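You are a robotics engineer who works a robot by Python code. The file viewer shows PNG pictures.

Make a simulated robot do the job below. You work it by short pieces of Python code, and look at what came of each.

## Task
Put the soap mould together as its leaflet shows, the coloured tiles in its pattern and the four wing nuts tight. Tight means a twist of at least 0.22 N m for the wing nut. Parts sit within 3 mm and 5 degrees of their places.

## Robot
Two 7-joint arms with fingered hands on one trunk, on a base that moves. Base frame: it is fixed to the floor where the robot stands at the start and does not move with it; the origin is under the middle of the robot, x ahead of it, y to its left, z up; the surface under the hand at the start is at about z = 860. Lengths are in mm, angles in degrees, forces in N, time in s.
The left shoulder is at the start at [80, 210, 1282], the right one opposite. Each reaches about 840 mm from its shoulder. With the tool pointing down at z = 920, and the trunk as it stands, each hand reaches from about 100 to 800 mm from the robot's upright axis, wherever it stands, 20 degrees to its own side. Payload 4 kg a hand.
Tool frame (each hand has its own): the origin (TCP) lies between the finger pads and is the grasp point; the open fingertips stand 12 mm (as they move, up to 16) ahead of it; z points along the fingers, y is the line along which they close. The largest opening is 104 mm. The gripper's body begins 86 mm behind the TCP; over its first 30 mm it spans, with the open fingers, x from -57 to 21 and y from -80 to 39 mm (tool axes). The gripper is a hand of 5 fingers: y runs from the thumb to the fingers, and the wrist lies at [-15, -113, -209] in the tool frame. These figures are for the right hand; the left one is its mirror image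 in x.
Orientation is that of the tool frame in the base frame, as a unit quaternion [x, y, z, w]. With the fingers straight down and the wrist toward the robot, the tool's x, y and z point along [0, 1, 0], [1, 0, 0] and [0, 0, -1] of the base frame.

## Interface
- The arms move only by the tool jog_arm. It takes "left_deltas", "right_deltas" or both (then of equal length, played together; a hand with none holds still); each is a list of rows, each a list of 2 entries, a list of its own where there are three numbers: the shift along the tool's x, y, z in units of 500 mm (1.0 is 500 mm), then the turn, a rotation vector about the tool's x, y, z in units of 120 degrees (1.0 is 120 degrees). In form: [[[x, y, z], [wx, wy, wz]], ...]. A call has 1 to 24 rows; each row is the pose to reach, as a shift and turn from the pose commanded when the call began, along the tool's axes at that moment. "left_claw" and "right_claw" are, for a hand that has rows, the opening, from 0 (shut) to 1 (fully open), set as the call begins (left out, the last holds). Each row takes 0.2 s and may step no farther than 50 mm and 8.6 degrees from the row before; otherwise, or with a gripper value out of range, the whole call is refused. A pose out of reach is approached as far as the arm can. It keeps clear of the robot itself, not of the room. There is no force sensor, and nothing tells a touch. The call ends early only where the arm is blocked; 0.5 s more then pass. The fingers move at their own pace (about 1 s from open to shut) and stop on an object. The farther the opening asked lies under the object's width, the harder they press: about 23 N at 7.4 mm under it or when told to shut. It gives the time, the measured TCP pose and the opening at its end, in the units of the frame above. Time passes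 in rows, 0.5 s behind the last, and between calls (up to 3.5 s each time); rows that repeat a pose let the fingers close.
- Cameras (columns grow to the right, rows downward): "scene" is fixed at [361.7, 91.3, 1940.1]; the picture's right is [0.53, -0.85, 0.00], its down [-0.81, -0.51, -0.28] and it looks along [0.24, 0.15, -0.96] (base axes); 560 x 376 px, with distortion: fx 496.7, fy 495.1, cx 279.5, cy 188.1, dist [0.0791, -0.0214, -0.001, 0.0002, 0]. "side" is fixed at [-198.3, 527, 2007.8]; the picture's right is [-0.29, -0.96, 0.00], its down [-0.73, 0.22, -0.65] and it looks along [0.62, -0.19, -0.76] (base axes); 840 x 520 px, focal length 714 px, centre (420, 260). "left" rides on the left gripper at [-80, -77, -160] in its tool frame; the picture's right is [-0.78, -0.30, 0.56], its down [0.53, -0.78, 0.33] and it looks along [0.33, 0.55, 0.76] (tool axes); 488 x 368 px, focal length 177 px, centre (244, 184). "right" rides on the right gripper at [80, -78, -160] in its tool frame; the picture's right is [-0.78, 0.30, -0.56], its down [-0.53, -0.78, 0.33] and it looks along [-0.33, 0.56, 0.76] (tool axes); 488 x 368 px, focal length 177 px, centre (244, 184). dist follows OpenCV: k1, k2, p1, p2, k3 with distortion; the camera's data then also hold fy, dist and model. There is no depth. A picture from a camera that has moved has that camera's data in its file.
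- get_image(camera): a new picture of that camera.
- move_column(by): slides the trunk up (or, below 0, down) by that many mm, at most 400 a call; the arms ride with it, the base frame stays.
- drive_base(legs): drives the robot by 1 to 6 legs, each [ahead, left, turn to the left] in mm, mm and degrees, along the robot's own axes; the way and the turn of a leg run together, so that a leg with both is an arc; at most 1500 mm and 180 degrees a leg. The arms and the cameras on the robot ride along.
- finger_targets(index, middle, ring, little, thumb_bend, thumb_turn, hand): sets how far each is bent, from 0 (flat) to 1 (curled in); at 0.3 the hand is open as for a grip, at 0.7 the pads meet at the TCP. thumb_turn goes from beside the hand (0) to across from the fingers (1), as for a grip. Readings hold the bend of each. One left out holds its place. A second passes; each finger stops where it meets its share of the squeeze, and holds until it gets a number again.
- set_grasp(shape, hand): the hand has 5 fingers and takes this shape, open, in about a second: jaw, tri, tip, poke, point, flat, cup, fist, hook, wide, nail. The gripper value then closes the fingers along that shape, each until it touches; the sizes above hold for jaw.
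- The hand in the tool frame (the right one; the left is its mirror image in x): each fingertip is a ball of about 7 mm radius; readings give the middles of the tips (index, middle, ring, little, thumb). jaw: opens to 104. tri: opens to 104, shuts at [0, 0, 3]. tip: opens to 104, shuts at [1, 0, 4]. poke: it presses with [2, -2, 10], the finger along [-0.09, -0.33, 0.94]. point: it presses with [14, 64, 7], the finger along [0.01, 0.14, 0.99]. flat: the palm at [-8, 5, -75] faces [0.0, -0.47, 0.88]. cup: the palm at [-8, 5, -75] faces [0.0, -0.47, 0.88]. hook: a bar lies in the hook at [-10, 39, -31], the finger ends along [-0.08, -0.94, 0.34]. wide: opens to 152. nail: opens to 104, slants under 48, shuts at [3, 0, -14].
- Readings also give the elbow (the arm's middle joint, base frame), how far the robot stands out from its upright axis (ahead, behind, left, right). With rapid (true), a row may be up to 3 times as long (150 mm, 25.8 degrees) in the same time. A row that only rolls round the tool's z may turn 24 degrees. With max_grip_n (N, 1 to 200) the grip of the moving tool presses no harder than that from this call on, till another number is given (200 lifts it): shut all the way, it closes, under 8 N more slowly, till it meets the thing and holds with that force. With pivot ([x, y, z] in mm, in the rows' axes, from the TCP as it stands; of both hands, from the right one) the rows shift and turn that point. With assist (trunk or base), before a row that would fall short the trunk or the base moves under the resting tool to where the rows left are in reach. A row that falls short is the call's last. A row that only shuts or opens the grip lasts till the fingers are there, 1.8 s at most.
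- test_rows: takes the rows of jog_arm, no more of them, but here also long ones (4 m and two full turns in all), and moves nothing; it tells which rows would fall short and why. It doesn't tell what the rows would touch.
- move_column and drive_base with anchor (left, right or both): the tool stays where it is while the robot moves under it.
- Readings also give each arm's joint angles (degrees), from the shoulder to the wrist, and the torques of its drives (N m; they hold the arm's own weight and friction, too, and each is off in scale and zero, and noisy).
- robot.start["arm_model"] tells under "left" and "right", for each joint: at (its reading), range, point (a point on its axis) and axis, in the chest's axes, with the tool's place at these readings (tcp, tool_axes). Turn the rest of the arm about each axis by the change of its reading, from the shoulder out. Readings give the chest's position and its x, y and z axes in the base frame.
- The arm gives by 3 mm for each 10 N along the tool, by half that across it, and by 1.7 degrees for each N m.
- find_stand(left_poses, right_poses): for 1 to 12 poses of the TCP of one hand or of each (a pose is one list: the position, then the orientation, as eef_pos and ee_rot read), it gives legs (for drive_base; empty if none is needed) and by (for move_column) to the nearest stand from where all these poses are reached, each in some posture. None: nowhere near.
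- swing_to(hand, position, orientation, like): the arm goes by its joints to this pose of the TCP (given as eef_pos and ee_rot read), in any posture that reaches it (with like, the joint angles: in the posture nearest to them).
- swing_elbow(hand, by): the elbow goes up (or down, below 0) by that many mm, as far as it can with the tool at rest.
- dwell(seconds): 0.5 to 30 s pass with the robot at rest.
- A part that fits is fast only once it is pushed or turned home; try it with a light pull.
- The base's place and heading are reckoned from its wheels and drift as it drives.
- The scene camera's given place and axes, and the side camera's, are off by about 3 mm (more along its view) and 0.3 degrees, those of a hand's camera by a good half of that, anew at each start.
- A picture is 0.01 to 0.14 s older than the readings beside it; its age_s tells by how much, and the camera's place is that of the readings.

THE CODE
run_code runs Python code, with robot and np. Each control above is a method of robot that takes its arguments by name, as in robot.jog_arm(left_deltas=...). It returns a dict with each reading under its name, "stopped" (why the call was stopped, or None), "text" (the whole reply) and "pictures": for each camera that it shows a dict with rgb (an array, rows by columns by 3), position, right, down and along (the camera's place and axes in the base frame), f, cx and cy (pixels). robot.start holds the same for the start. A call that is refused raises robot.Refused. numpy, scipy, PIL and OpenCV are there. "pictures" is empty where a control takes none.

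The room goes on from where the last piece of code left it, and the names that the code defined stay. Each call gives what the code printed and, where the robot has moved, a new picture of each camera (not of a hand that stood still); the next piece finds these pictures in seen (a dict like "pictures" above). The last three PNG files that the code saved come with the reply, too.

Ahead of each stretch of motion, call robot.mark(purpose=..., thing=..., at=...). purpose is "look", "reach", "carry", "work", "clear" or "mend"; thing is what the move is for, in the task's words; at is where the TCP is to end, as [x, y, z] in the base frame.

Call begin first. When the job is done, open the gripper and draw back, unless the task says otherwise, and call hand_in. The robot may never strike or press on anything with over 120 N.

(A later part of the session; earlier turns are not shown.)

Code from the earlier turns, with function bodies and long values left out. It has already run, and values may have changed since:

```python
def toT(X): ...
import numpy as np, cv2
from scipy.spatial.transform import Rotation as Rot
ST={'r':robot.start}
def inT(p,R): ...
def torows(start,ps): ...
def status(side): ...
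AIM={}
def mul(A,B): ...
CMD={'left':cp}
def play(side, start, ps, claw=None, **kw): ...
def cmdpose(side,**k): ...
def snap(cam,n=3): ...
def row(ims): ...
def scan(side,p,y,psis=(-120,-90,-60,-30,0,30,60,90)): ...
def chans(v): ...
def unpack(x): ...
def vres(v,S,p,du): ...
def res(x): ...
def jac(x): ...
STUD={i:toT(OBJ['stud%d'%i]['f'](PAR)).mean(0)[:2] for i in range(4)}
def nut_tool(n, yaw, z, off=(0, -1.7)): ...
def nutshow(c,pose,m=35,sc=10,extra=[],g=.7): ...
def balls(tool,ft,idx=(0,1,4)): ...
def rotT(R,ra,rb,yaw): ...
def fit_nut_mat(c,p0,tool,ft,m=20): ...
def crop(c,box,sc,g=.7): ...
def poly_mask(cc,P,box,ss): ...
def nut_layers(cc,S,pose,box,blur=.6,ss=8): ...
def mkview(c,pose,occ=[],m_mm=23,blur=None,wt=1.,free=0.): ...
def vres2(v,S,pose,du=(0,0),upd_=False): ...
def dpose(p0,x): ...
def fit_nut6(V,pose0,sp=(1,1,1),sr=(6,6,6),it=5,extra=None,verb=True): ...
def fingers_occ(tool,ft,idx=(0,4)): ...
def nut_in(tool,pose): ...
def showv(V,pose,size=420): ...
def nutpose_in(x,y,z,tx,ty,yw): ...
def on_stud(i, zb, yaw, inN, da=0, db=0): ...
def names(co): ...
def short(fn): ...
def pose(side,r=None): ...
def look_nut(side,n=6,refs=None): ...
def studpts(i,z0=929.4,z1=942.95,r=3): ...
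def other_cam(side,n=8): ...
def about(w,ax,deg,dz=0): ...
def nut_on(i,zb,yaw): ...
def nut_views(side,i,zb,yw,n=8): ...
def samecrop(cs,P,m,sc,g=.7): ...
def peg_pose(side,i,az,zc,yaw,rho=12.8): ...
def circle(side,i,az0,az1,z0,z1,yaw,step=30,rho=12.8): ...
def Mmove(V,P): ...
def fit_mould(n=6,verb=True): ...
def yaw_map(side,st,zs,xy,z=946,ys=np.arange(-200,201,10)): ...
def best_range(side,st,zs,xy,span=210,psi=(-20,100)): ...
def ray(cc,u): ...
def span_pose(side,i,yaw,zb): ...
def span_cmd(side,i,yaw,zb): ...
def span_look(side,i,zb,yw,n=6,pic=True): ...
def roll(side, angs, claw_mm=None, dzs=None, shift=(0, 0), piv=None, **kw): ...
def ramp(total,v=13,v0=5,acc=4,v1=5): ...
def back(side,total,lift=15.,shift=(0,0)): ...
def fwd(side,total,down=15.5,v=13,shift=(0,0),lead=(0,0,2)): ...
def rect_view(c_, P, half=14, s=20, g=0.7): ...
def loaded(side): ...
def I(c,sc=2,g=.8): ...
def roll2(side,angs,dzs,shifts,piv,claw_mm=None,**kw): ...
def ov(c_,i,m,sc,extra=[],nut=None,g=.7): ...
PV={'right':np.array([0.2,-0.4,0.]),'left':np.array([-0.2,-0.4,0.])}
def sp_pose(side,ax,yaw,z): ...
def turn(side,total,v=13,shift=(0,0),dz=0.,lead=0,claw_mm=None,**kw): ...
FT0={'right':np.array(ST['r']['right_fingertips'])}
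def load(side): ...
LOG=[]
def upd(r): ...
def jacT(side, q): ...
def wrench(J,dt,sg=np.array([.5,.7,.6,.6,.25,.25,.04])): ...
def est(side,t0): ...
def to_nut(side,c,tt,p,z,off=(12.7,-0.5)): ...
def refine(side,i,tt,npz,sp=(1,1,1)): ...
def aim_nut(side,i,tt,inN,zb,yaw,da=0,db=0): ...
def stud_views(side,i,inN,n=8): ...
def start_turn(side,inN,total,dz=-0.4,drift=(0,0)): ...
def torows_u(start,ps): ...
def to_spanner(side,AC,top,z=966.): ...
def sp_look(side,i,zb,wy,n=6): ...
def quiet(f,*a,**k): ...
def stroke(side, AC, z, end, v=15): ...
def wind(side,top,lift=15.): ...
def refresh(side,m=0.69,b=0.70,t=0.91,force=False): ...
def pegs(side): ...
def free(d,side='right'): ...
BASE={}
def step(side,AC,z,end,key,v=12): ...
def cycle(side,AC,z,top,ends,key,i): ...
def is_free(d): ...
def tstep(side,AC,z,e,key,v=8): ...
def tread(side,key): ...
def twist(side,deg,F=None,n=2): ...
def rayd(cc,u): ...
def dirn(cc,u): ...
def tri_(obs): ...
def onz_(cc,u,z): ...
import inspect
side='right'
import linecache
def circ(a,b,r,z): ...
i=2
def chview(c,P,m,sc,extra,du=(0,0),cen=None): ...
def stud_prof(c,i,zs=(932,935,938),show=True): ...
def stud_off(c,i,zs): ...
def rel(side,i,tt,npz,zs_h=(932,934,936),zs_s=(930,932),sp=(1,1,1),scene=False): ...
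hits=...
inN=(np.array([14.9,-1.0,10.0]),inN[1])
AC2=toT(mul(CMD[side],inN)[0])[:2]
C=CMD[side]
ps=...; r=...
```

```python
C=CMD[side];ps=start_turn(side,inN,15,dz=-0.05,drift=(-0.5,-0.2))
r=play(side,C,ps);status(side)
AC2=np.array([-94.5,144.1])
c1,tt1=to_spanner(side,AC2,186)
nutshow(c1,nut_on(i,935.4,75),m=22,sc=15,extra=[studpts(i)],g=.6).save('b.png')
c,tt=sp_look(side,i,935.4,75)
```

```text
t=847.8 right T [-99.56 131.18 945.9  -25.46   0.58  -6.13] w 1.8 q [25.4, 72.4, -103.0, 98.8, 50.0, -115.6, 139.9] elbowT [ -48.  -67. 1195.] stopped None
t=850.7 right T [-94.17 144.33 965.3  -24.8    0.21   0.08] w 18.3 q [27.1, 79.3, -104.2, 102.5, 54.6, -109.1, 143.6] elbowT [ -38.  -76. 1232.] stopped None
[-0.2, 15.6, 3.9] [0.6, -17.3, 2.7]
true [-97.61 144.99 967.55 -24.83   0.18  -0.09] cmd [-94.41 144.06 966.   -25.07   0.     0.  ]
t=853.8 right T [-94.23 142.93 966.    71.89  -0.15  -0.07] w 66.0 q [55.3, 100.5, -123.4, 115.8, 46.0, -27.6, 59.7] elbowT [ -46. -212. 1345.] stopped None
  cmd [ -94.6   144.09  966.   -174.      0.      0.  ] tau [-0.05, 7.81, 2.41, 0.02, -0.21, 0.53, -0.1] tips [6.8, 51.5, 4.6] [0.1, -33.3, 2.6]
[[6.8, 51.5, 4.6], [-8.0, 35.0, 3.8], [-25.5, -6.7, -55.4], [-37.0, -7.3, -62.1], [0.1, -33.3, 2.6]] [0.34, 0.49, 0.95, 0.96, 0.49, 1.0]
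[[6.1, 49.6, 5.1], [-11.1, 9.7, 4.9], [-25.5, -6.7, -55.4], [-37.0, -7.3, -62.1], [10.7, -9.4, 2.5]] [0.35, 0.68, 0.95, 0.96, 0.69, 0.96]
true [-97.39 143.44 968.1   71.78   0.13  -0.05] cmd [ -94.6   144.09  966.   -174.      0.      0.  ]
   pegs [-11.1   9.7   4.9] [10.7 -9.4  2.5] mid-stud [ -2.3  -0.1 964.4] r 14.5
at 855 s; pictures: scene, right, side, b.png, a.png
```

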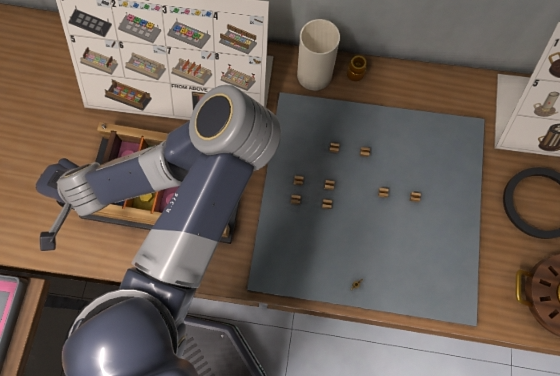

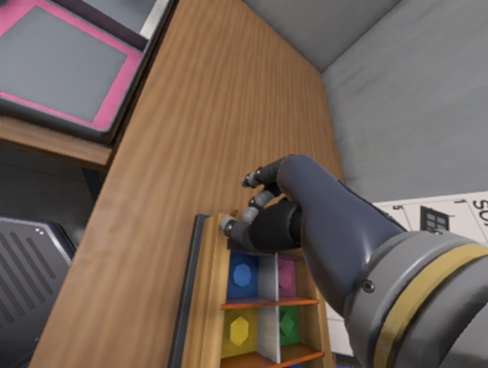

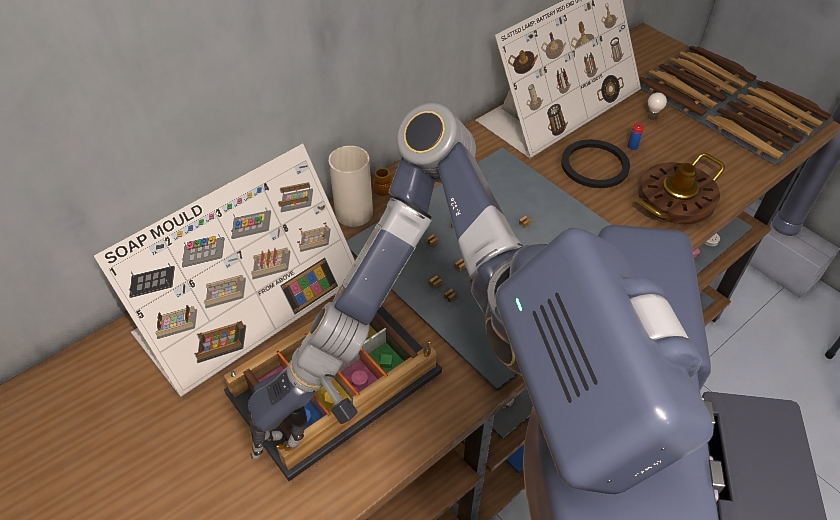

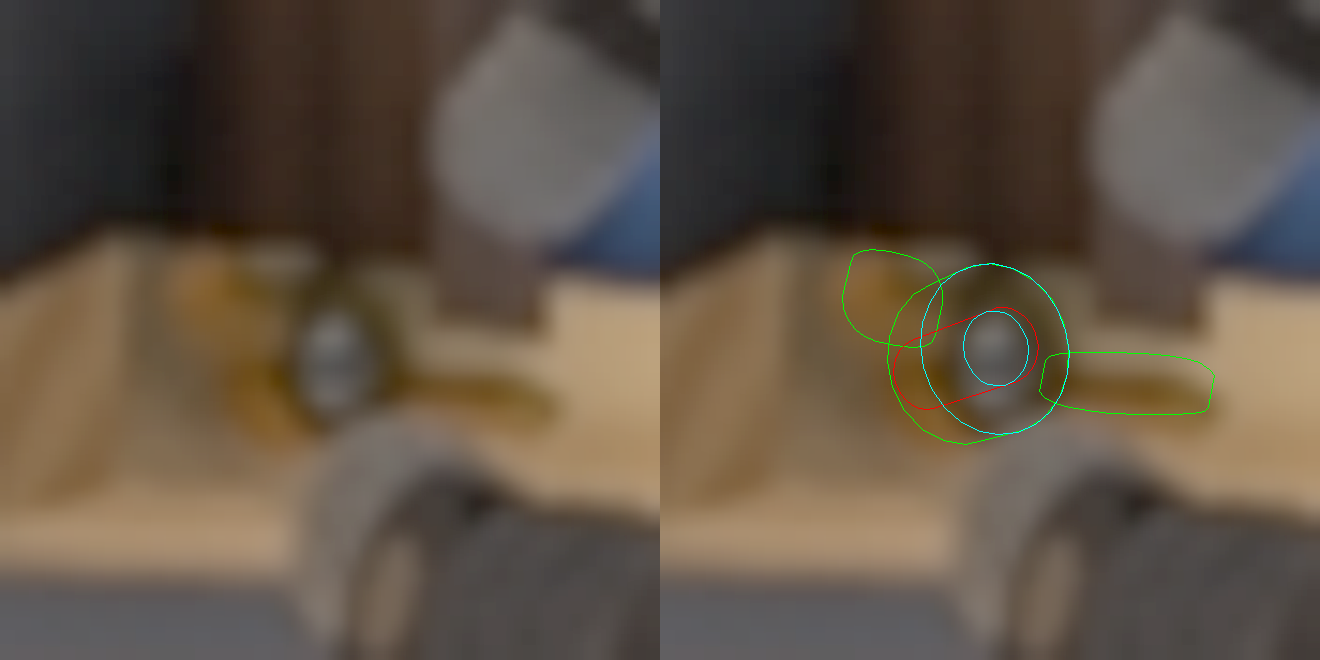

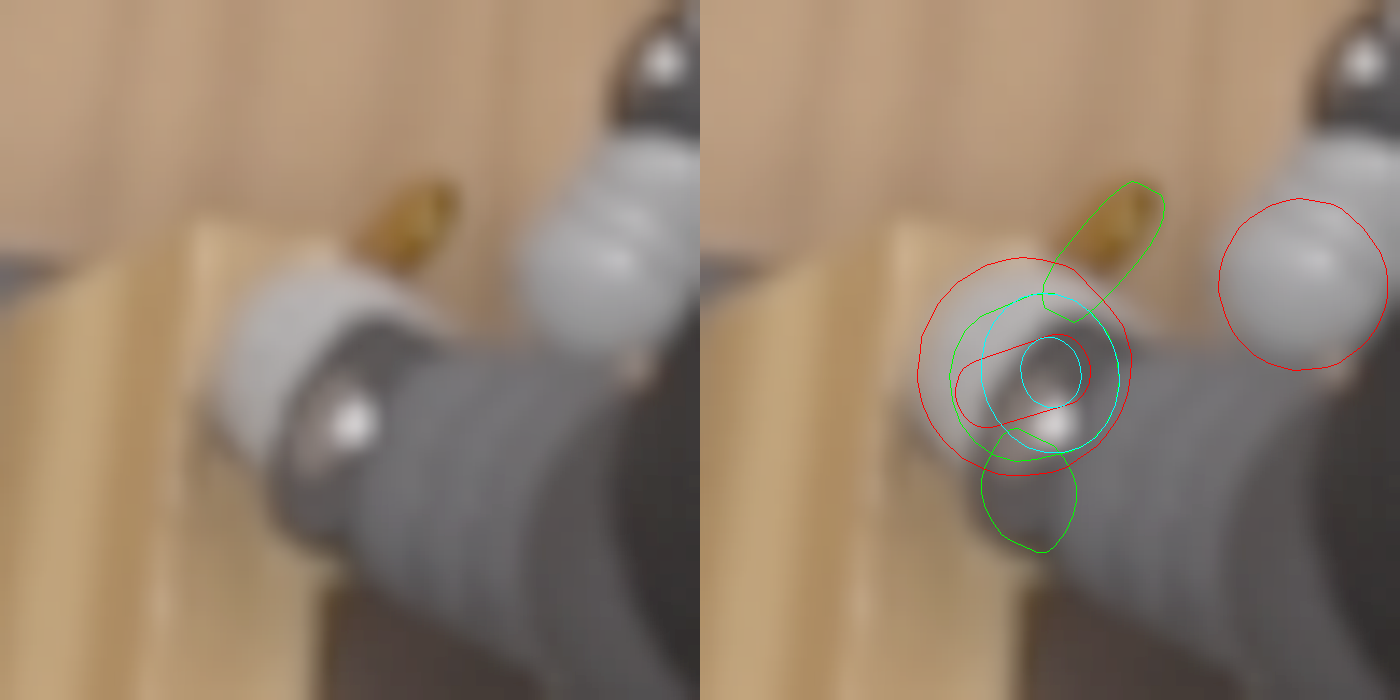

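```python
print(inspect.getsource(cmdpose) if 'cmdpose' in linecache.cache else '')
print([ (k,v) for k,v in LOG[-2].items() if k.startswith('right') or k=='stopped'])
CMD[side]=cmdpose(side)[0];AIM[side]=CMD[side];print(inT(*CMD[side]),inT(*pose(side)))
print(ST['r']['text'][:300])
C=CMD[side]
ps=[sp_pose(side,AC2,y,966) for y in np.arange(80,191,8)];r=robot.test_rows(right_deltas=torows_u(C,ps));print(r['text'][:600])
print(robot.start['arm_model']['right']['range'])
for y in (190,180,160,140,120,100,80,60,40,20,0,-20): print(y,scan(side,np.array([*AC2,948.]),y) if False else '')
```

```text
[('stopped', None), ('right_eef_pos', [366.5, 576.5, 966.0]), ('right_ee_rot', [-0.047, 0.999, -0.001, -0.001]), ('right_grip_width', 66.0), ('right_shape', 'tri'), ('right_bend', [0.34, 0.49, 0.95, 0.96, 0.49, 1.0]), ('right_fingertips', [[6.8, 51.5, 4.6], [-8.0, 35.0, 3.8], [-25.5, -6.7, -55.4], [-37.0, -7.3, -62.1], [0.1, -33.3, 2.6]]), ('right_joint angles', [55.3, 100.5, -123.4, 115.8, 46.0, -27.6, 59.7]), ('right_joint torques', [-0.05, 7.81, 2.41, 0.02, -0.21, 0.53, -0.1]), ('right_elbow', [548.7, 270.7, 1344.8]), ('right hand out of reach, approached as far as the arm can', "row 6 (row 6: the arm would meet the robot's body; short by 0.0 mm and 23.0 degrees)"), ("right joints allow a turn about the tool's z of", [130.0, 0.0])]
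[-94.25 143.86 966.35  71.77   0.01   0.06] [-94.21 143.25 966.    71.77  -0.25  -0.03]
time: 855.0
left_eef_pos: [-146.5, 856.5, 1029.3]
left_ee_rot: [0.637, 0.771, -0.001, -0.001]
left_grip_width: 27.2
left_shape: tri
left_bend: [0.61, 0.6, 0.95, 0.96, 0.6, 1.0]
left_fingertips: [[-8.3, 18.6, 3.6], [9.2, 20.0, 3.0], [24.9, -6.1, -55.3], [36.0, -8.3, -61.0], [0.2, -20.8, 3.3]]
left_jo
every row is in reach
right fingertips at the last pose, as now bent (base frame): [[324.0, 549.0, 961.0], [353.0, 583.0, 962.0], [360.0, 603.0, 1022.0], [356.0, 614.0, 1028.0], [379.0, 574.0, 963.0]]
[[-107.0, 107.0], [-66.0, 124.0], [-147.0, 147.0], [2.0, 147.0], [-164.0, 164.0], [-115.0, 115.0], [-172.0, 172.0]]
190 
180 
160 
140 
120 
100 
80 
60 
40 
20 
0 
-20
at 855 s; pictures: scene, side
```

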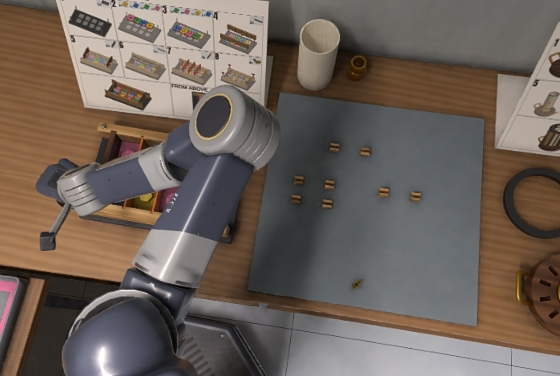

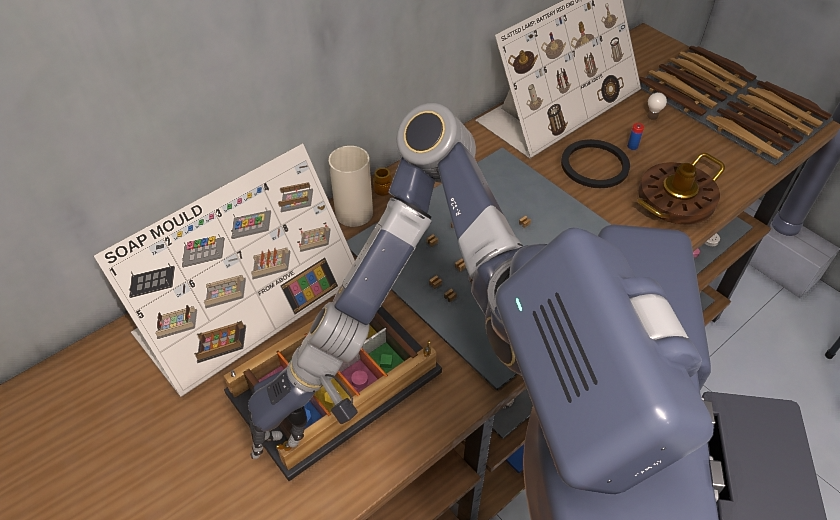

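```python
def trows(A,dz=0.): return [[[0.,0.,float(dz/500)],[0.,0.,float(a/120)]] for a in A]
def tst(A,dz=0.):
    t=robot.test_rows(right_deltas=trows(A,dz))['text'].split('\nright fingertips')[0];return t
for v in (23,16,12,8):
    A=-ramp(186-71.8,v=v,v0=8,acc=6,v1=6);print(v,len(A),tst(A)[:250])
# there and back
A=np.r_[-ramp(114,v=20,v0=10,acc=8,v1=8)];B=A[-1]+ramp(196,v=15,v0=8,acc=5,v1=8);print(len(A)+len(B),tst(np.r_[A,B][:24])[:300])
_roll2=roll2
def roll2(side,*a,**k):
    r=_roll2(side,*a,**k);bad=[(x,r[x]) for x in r if 'out of reach' in x]
    if bad: CMD[side]=cmdpose(side)[0];AIM[side]=CMD[side];raise RuntimeError(str(bad))
    return r
```

```text
23 8 every row is in reach
16 9 every row is in reach
12 11 every row is in reach
8 15 every row is in reach
22 every row is in reach
at 855 s; pictures: scene, side
```

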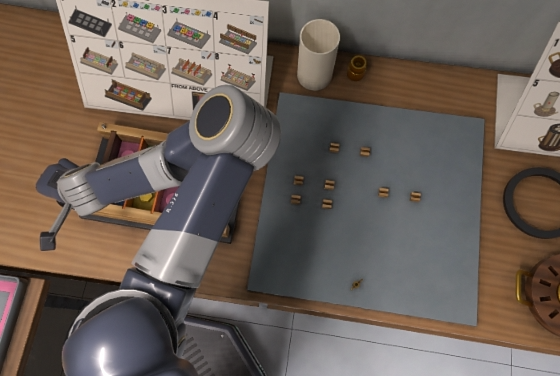

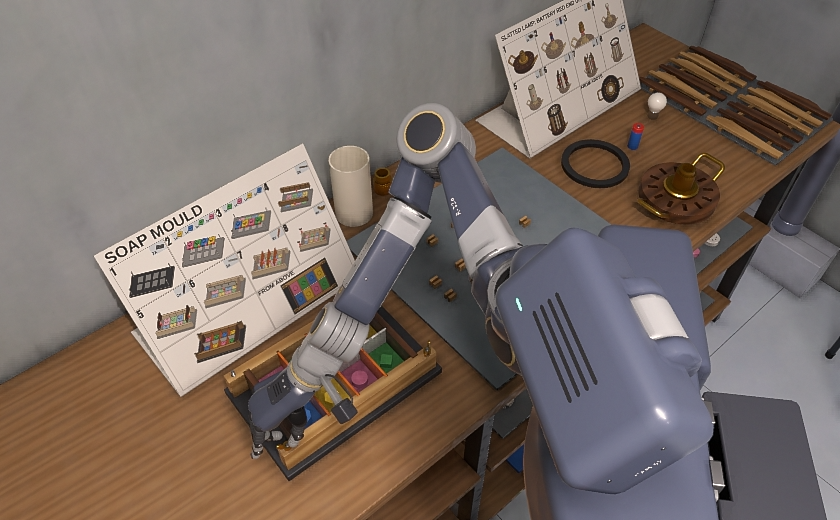

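```python
print([ (L['time'],L['right_fingertips'][0],L['right_bend'][0]) for L in LOG if L['right_shape']=='tri'][::8])
A=-ramp(186-inT(*CMD[side])[3],v=20,v0=10,acc=8,v1=8)
r=roll2(side,A,np.zeros(len(A)),np.zeros((len(A),2)),PV[side],max_grip_n=200)
r=upd(robot.finger_targets(index=0.5,middle=0.70,thumb_bend=0.705,thumb_turn=0.925,hand=side));print(r['right_fingertips'],r['right_bend'])
c,tt=sp_look(side,i,935.4,75)
row([ov(snap(k,12),i,16,14,nut=nut_on(i,935.4,75)) for k in('side','scene')]).save('b.png')
```

```text
[(720.8, [7.6, 57.4, 2.4], 0.31)]
t=858.2 right T [ -94.49  144.35  967.2  -173.66   -0.11    0.34] w 44.7 q [37.7, 76.6, -93.2, 70.2, 113.0, -95.9, -111.1] elbowT [ -36. -129. 1211.] stopped None
  cmd [ -94.38  143.75  966.35 -174.      0.01    0.06] tau [-0.78, 9.6, 3.19, 0.65, 0.98, -0.44, -0.1] tips [6.1, 49.6, 5.1] [10.7, -9.4, 2.5]
[[6.6, 51.8, 5.0], [-11.0, 8.4, 3.2], [-25.5, -6.7, -55.4], [-37.0, -7.3, -62.1], [8.9, -10.3, 2.8]] [0.34, 0.69, 0.95, 0.96, 0.69, 0.97]
true [ -94.94  144.36  968.6  -173.79   -0.53    0.27] cmd [ -94.38  143.75  966.35 -174.      0.01    0.06]
   pegs [-11.    8.4   3.2] [  8.9 -10.3   2.8] mid-stud [  0.7   1.9 965.6] r 13.7
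at 859 s; pictures: scene, right, side, a.png, b.png
```

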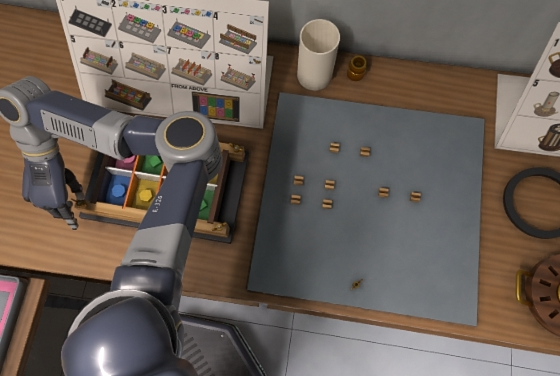

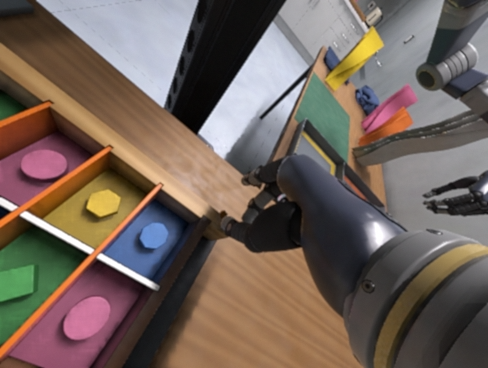

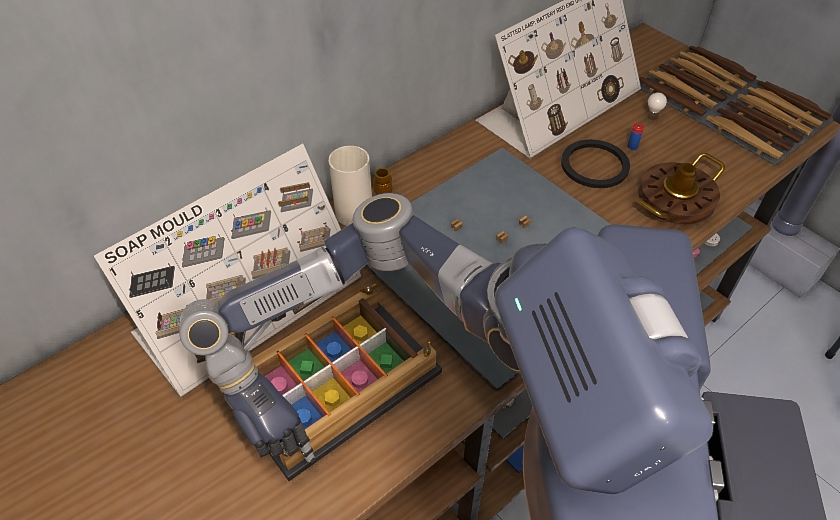

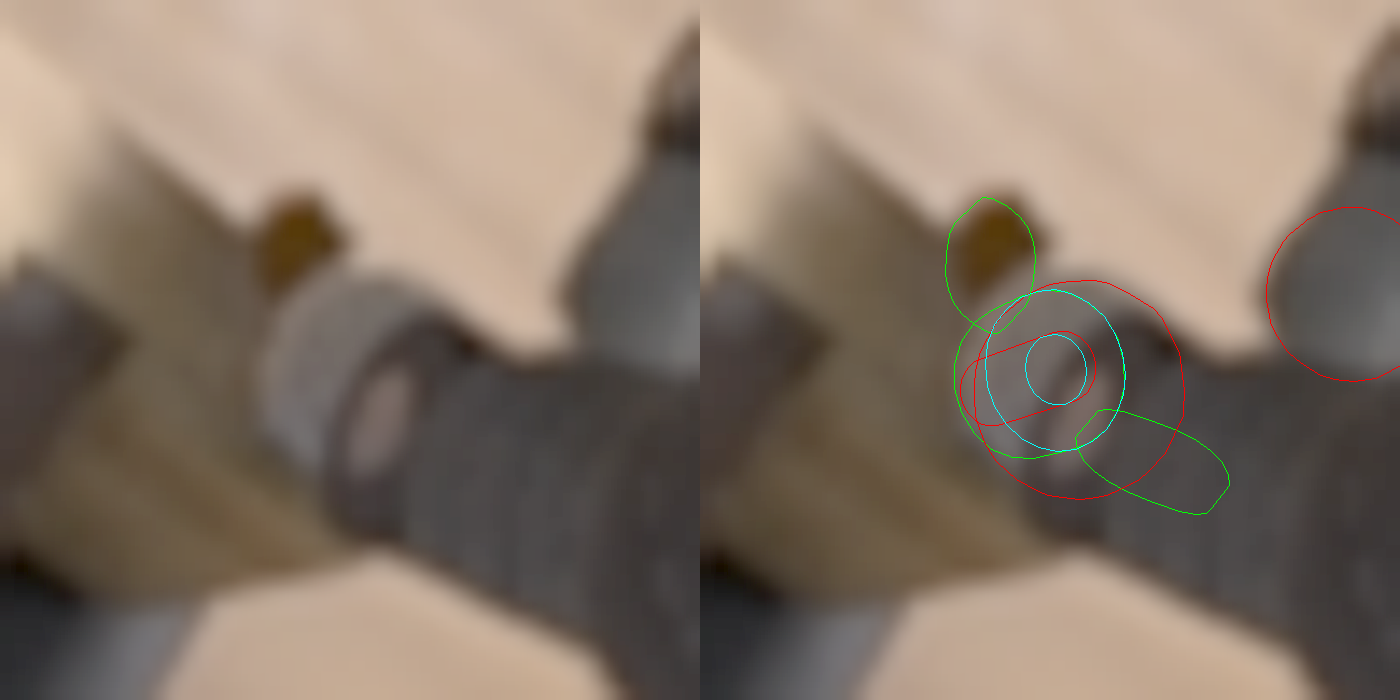

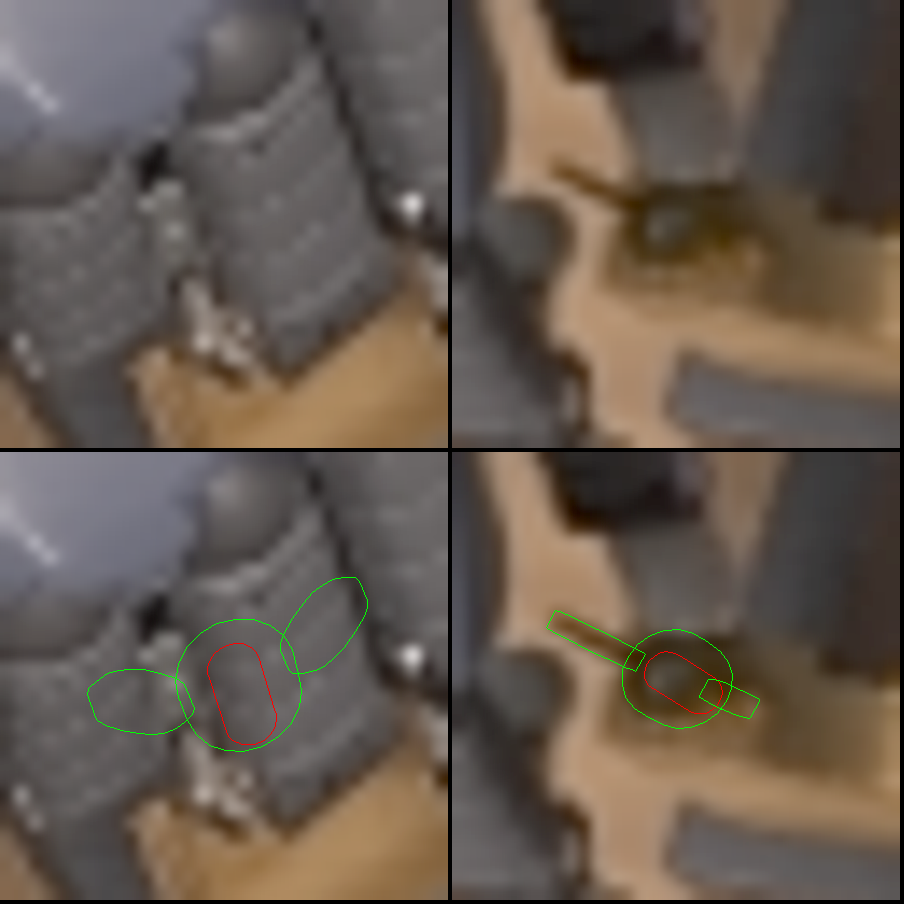

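```python
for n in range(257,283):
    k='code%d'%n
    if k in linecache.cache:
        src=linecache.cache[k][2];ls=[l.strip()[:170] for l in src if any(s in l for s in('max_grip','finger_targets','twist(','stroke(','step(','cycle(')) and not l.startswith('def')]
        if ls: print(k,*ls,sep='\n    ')
for L in LOG:
    if 715<L['time']<822: print(L['time'],L['right_shape'],np.round(inT(np.array(L['right_eef_pos']),Rot.from_quat(L['right_ee_rot']).as_matrix())[2:4]),L['right_fingertips'][0],L['right_fingertips'][1],L['right_fingertips'][4],L['right_bend'][1],L['right_bend'][4:],L['right_joint torques'][6])
```

```text
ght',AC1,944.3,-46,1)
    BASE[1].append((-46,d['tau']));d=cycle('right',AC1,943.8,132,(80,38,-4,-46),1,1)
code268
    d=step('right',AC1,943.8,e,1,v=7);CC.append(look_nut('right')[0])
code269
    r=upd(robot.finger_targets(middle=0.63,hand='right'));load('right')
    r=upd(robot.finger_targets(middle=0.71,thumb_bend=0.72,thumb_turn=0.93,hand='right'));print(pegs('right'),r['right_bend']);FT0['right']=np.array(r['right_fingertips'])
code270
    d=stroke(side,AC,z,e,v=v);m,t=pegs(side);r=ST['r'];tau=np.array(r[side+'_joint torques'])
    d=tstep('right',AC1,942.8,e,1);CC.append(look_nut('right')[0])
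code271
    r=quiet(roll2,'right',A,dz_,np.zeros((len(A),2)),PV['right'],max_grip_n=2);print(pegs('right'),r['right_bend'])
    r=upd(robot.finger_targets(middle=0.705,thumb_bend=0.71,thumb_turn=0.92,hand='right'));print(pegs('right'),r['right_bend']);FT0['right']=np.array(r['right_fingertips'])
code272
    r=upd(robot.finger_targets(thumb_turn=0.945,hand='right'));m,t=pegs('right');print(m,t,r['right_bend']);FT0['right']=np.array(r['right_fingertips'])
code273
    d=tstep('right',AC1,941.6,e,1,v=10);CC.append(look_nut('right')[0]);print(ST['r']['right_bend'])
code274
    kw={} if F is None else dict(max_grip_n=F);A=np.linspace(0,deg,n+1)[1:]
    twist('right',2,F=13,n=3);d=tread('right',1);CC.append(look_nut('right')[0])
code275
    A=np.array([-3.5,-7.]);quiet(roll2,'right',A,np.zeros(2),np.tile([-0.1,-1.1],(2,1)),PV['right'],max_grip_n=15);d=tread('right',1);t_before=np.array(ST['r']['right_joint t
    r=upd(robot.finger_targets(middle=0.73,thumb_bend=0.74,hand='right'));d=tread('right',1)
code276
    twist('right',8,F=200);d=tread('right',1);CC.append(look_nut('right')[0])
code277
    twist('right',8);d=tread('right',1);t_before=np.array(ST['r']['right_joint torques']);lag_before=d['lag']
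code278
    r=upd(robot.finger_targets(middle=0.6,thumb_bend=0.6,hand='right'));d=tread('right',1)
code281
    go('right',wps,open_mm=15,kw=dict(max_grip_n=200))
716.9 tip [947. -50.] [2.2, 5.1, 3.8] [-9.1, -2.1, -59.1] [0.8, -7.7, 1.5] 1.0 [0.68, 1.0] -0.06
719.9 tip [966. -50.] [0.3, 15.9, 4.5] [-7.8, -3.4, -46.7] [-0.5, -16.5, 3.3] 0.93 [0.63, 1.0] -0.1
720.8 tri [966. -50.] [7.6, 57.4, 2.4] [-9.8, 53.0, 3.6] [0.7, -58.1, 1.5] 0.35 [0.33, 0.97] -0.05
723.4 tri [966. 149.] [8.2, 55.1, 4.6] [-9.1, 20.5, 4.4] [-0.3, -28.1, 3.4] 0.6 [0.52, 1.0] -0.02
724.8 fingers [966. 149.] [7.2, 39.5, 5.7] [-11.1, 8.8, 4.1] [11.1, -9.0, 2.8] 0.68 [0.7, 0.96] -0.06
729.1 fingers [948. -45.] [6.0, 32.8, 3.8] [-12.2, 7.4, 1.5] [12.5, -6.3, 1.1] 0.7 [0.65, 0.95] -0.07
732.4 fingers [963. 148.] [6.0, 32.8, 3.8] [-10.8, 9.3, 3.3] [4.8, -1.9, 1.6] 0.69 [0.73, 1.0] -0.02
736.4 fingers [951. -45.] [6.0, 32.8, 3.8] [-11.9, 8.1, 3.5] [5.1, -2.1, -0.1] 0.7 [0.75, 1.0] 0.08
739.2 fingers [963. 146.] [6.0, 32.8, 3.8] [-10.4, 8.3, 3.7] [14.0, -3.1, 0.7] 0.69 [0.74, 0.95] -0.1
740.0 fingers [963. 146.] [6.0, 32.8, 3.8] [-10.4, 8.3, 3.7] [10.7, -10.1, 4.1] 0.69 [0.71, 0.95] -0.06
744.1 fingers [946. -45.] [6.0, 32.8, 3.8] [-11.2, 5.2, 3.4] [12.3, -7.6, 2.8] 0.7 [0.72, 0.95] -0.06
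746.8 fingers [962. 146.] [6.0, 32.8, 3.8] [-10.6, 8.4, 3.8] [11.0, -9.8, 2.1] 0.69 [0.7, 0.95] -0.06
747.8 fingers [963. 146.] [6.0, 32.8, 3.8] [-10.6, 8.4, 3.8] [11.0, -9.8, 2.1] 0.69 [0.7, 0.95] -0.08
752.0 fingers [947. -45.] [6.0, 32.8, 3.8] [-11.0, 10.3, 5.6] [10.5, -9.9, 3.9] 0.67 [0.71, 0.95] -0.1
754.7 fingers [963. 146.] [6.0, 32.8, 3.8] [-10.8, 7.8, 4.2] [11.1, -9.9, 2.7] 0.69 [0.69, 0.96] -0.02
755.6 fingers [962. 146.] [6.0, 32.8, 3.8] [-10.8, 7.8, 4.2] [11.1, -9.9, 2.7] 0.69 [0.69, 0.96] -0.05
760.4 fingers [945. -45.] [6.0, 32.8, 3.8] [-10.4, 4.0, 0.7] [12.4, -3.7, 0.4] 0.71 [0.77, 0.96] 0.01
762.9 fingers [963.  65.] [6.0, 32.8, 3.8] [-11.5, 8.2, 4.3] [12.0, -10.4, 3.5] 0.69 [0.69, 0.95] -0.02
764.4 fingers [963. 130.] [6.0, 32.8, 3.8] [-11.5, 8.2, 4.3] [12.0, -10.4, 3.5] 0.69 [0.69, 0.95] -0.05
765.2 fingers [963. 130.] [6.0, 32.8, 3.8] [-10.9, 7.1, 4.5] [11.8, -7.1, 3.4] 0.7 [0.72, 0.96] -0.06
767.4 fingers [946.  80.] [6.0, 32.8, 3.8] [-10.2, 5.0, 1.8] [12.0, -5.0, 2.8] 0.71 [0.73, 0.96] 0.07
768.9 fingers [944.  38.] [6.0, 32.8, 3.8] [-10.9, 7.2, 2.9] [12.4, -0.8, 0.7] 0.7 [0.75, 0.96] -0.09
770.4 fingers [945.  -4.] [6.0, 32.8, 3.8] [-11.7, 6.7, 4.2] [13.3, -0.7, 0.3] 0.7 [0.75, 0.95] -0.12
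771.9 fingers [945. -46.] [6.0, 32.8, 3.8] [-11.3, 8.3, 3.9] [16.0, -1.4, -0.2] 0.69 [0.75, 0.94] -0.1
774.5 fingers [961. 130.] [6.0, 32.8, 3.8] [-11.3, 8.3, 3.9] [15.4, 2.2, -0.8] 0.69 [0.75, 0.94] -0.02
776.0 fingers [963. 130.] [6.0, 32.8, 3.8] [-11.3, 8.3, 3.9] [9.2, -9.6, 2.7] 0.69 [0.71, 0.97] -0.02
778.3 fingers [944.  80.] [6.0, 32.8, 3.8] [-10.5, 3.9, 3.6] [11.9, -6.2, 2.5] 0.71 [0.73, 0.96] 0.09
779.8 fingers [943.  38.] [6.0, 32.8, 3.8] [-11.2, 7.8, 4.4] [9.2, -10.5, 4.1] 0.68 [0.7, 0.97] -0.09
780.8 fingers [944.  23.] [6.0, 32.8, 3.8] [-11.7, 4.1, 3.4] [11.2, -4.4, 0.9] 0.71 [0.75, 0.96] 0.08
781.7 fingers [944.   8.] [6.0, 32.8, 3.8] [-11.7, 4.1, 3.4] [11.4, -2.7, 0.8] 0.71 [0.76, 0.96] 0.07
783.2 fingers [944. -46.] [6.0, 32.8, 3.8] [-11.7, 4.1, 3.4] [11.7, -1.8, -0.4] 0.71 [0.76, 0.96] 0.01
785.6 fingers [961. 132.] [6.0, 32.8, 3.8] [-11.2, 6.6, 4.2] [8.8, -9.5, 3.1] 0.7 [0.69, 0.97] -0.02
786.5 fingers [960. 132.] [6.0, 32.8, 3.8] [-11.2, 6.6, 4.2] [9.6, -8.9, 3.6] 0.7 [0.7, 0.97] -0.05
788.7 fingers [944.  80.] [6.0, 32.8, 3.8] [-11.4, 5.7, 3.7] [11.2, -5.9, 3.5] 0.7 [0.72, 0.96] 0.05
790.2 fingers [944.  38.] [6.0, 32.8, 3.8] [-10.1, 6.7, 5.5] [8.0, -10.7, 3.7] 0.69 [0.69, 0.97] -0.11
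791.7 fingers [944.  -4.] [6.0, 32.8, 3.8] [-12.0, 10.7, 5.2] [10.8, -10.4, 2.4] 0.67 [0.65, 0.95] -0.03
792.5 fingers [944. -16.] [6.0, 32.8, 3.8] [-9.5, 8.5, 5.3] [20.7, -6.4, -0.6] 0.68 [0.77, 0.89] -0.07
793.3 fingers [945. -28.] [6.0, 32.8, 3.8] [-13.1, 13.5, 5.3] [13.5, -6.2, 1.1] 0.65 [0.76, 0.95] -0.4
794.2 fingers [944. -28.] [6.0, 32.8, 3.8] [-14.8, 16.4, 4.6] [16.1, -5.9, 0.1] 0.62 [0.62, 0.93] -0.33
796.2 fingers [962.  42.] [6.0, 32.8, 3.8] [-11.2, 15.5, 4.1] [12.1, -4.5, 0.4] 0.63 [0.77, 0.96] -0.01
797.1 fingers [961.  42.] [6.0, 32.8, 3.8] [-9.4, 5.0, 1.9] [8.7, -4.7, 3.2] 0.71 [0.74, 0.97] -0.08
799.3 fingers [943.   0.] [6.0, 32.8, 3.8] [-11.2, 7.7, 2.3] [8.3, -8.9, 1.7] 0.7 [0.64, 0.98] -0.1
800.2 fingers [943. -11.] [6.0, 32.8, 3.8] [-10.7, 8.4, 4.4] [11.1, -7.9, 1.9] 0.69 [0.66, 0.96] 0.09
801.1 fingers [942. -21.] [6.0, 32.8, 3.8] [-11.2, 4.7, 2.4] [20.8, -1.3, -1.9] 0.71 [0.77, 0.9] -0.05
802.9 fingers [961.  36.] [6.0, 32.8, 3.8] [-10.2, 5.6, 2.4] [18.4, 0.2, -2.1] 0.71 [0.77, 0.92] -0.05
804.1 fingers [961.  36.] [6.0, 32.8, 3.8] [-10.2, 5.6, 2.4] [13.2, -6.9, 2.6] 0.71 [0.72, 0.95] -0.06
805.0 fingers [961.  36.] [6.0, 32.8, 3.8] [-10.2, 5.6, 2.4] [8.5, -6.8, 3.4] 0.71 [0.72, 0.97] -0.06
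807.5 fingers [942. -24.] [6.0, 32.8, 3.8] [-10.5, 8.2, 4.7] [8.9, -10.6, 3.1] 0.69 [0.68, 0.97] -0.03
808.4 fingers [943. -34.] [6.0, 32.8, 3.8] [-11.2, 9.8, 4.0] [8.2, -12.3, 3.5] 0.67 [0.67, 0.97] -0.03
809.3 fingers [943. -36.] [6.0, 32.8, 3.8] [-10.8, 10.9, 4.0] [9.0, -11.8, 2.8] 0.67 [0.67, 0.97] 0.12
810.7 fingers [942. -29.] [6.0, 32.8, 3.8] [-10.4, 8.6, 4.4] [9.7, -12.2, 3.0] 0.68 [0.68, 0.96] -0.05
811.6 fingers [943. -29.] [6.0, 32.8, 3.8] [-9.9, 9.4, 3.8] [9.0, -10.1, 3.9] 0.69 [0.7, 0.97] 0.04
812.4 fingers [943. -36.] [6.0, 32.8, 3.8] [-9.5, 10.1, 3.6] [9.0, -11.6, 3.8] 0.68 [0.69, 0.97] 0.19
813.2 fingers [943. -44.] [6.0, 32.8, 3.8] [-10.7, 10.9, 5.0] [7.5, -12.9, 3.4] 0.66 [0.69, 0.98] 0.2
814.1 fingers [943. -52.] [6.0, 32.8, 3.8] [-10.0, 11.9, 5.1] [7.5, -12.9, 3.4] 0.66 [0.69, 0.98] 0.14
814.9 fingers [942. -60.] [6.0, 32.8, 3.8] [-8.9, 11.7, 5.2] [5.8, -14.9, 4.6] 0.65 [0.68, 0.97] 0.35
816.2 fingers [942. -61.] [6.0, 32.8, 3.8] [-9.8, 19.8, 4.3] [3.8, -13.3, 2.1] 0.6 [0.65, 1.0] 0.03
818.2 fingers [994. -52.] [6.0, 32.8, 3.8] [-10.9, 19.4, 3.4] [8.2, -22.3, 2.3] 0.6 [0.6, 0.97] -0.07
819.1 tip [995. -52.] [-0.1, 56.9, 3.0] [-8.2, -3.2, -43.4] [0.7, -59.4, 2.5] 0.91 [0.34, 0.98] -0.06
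at 859 s; pictures: none, as the robot has not moved
```

```python
AC2=np.array([-93.8,143.5]);FT0[side]=np.array(ST['r']['right_fingertips']);BASE[2]=[]
def stroke(side,AC,z,end,v=15,F=None):
    q=inT(*CMD[side]);cur=toT(CMD[side][0]+CMD[side][1]@PV[side]);dn=cur[2]-z;tot=(q[3]-end)%360;kw={} if F is None else dict(max_grip_n=F)
    for vv in (v,v*0.8,8):
        if dn>3: A=np.r_[0,0,2,2+ramp(tot-2,v=vv,v0=7,acc=4,v1=6)];dz=np.r_[dn*.55,dn*.9,np.full(len(A)-2,dn)]
        else: A=ramp(tot,v=vv,v0=7,acc=4,v1=6);dz=np.full(len(A),dn)
        if len(A)>24: raise RuntimeError('too many rows')
        t=robot.test_rows(right_deltas=[[[0.,0.,float(d/500)],[0.,0.,float(a/120)]] for a,d in zip(A,dz)])['text']
        if t.startswith('every'): break
    else: raise RuntimeError(t[:300])
    quiet(roll2,side,A,dz,np.tile(AC-cur[:2],(len(A),1)),PV[side],**kw);return load(side)
def wind(side,top,lift=15.):
    q=inT(*CMD[side]);tot=(top-q[3])%360
    for vv in (20,16,13,10):
        A=-np.r_[7,7+ramp(tot-7,v=vv,v0=min(12,vv),acc=8,v1=8)];t=tst(A,-lift)
        if t.startswith('every'): break
    else: raise RuntimeError(t[:300])
    r=quiet(roll2,side,A,np.full(len(A),-lift),np.zeros((len(A),2)),PV[side]);FT0[side]=np.array(r[side+'_fingertips']);print('   wound',vv,FT0[side][1],FT0[side][4],r[side+'_joint angles'],r['time']);return r
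robot.mark(purpose="work",thing="wing nut on the near left stud",at=[float(x) for x in sp_pose(side,AC2,-10,947.8)[0]])
d=stroke(side,AC2,947.8,-10,F=2);print(pegs(side),ST['r']['right_bend'],ST['r']['right_joint angles'],ST['r']['right_fingertips'][0])
BASE[2].append((-10,np.array(ST['r']['right_joint torques'])))
c,tt=sp_look(side,i,934.7,80)
```

```text
yaw -10.0 {'give': -0.1, 'lag': -0.11, 'off': [0.8, 1.5, 0.5], 'tilt': [0.45, 0.37]} d finger [-0.6 -0.3 -0.7] d thumb [ 2.5 -0.2  0. ] tau [-0.52, 7.34, 2.35, 2.25, -0.98, -0.49, 0.0]
(array([-11.6,   8.1,   2.5]), array([ 11.4, -10.5,   2.8])) [0.44, 0.7, 0.95, 0.96, 0.68, 0.96] [36.5, 54.2, -92.9, 107.2, 19.8, -114.4, 111.5] [6.8, 40.2, 3.9]
true [-94.98 143.79 948.43  -9.51   0.42   0.02] cmd [-93.7  143.5  947.8  -10.     0.01   0.06]
   pegs [-11.6   8.1   2.5] [ 11.4 -10.5   2.8] mid-stud [ -1.3   0.2 945.8] r 14.8
at 863 s; pictures: scene, right, side, a.png
```

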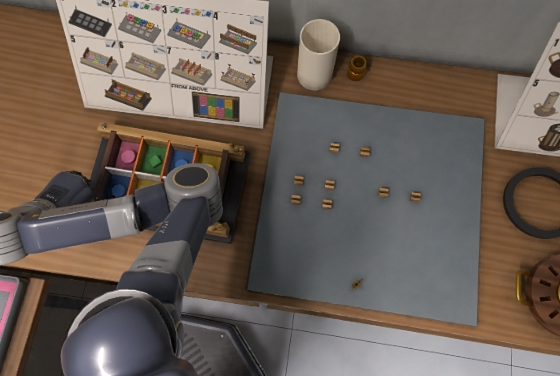

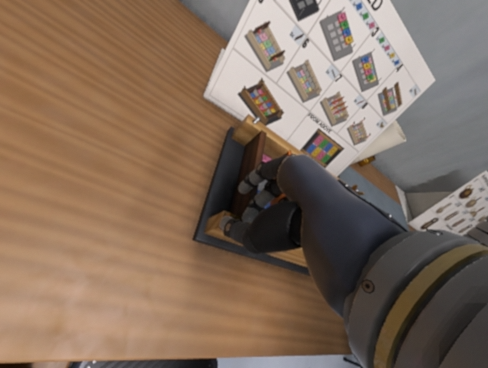

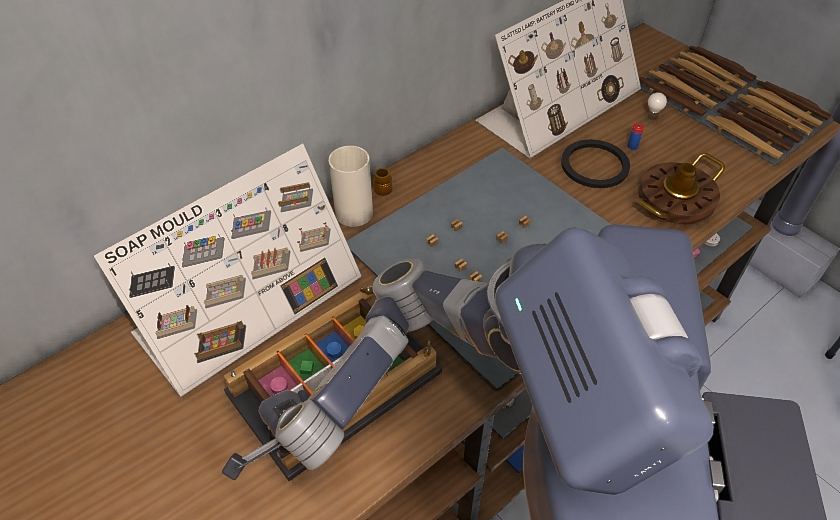

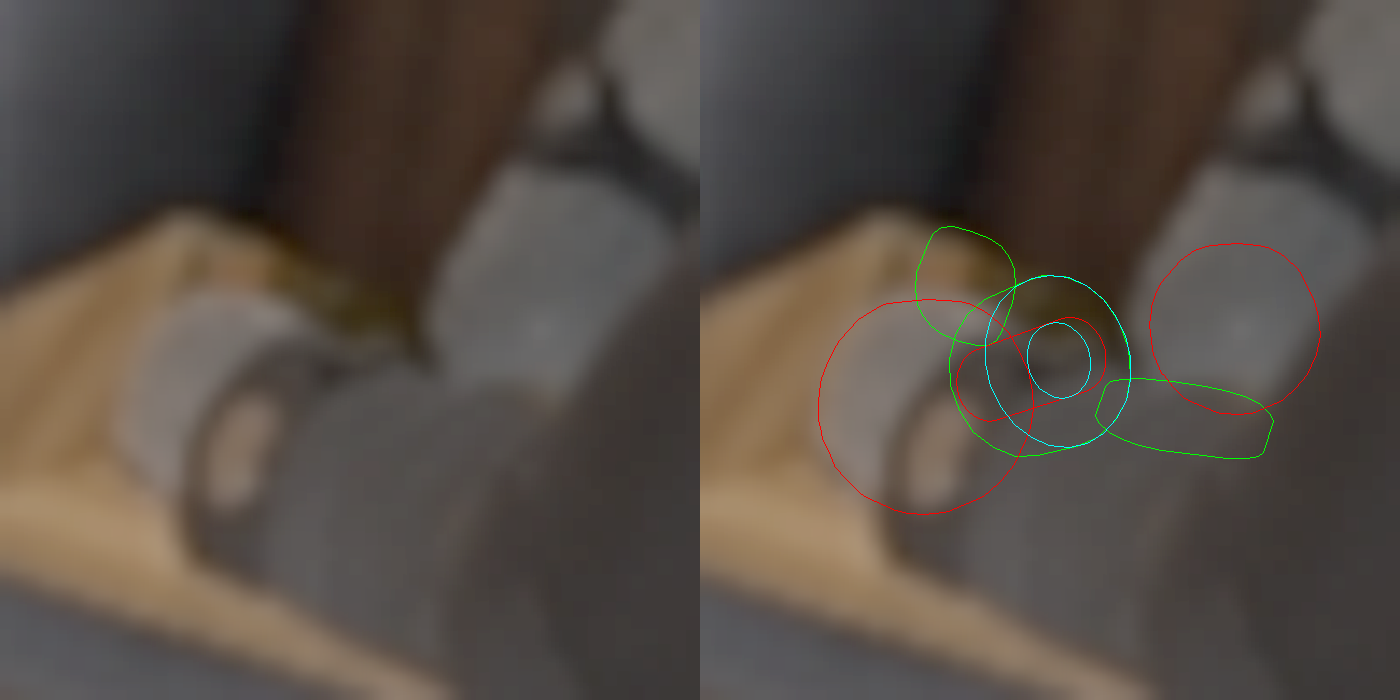

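```python
robot.mark(purpose="work",thing="wing nut on the near left stud",at=[float(x) for x in sp_pose(side,AC2,-12,947.2)[0]])
r=wind(side,190,lift=15.5);print(r['right_fingertips'],r['right_bend'])
c,tt=sp_look(side,i,934.7,82)
row([ov(snap(k,12),i,16,14,nut=nut_on(i,934.7,82)) for k in('scene',)]).save('b.png')
```

```text
wound 20 [-11.4   6.6   3. ] [11.9 -8.1  2.1] [35.7, 80.1, -98.8, 68.8, 117.6, -94.5, -115.8] 866.3
[[7.0, 34.1, 5.1], [-11.4, 6.6, 3.0], [-25.5, -6.7, -55.4], [-37.0, -7.3, -62.1], [11.9, -8.1, 2.1]] [0.49, 0.7, 0.95, 0.96, 0.66, 0.96]
true [ -95.13  143.98  965.53 -169.78   -0.71   -0.18] cmd [ -93.9   143.49  963.3  -170.      0.01    0.06]
   pegs [-11.4   6.6   3. ] [11.9 -8.1  2.1] mid-stud [  0.5   0.2 963. ] r 13.8
at 866 s; pictures: scene, right, side, a.png, b.png
```

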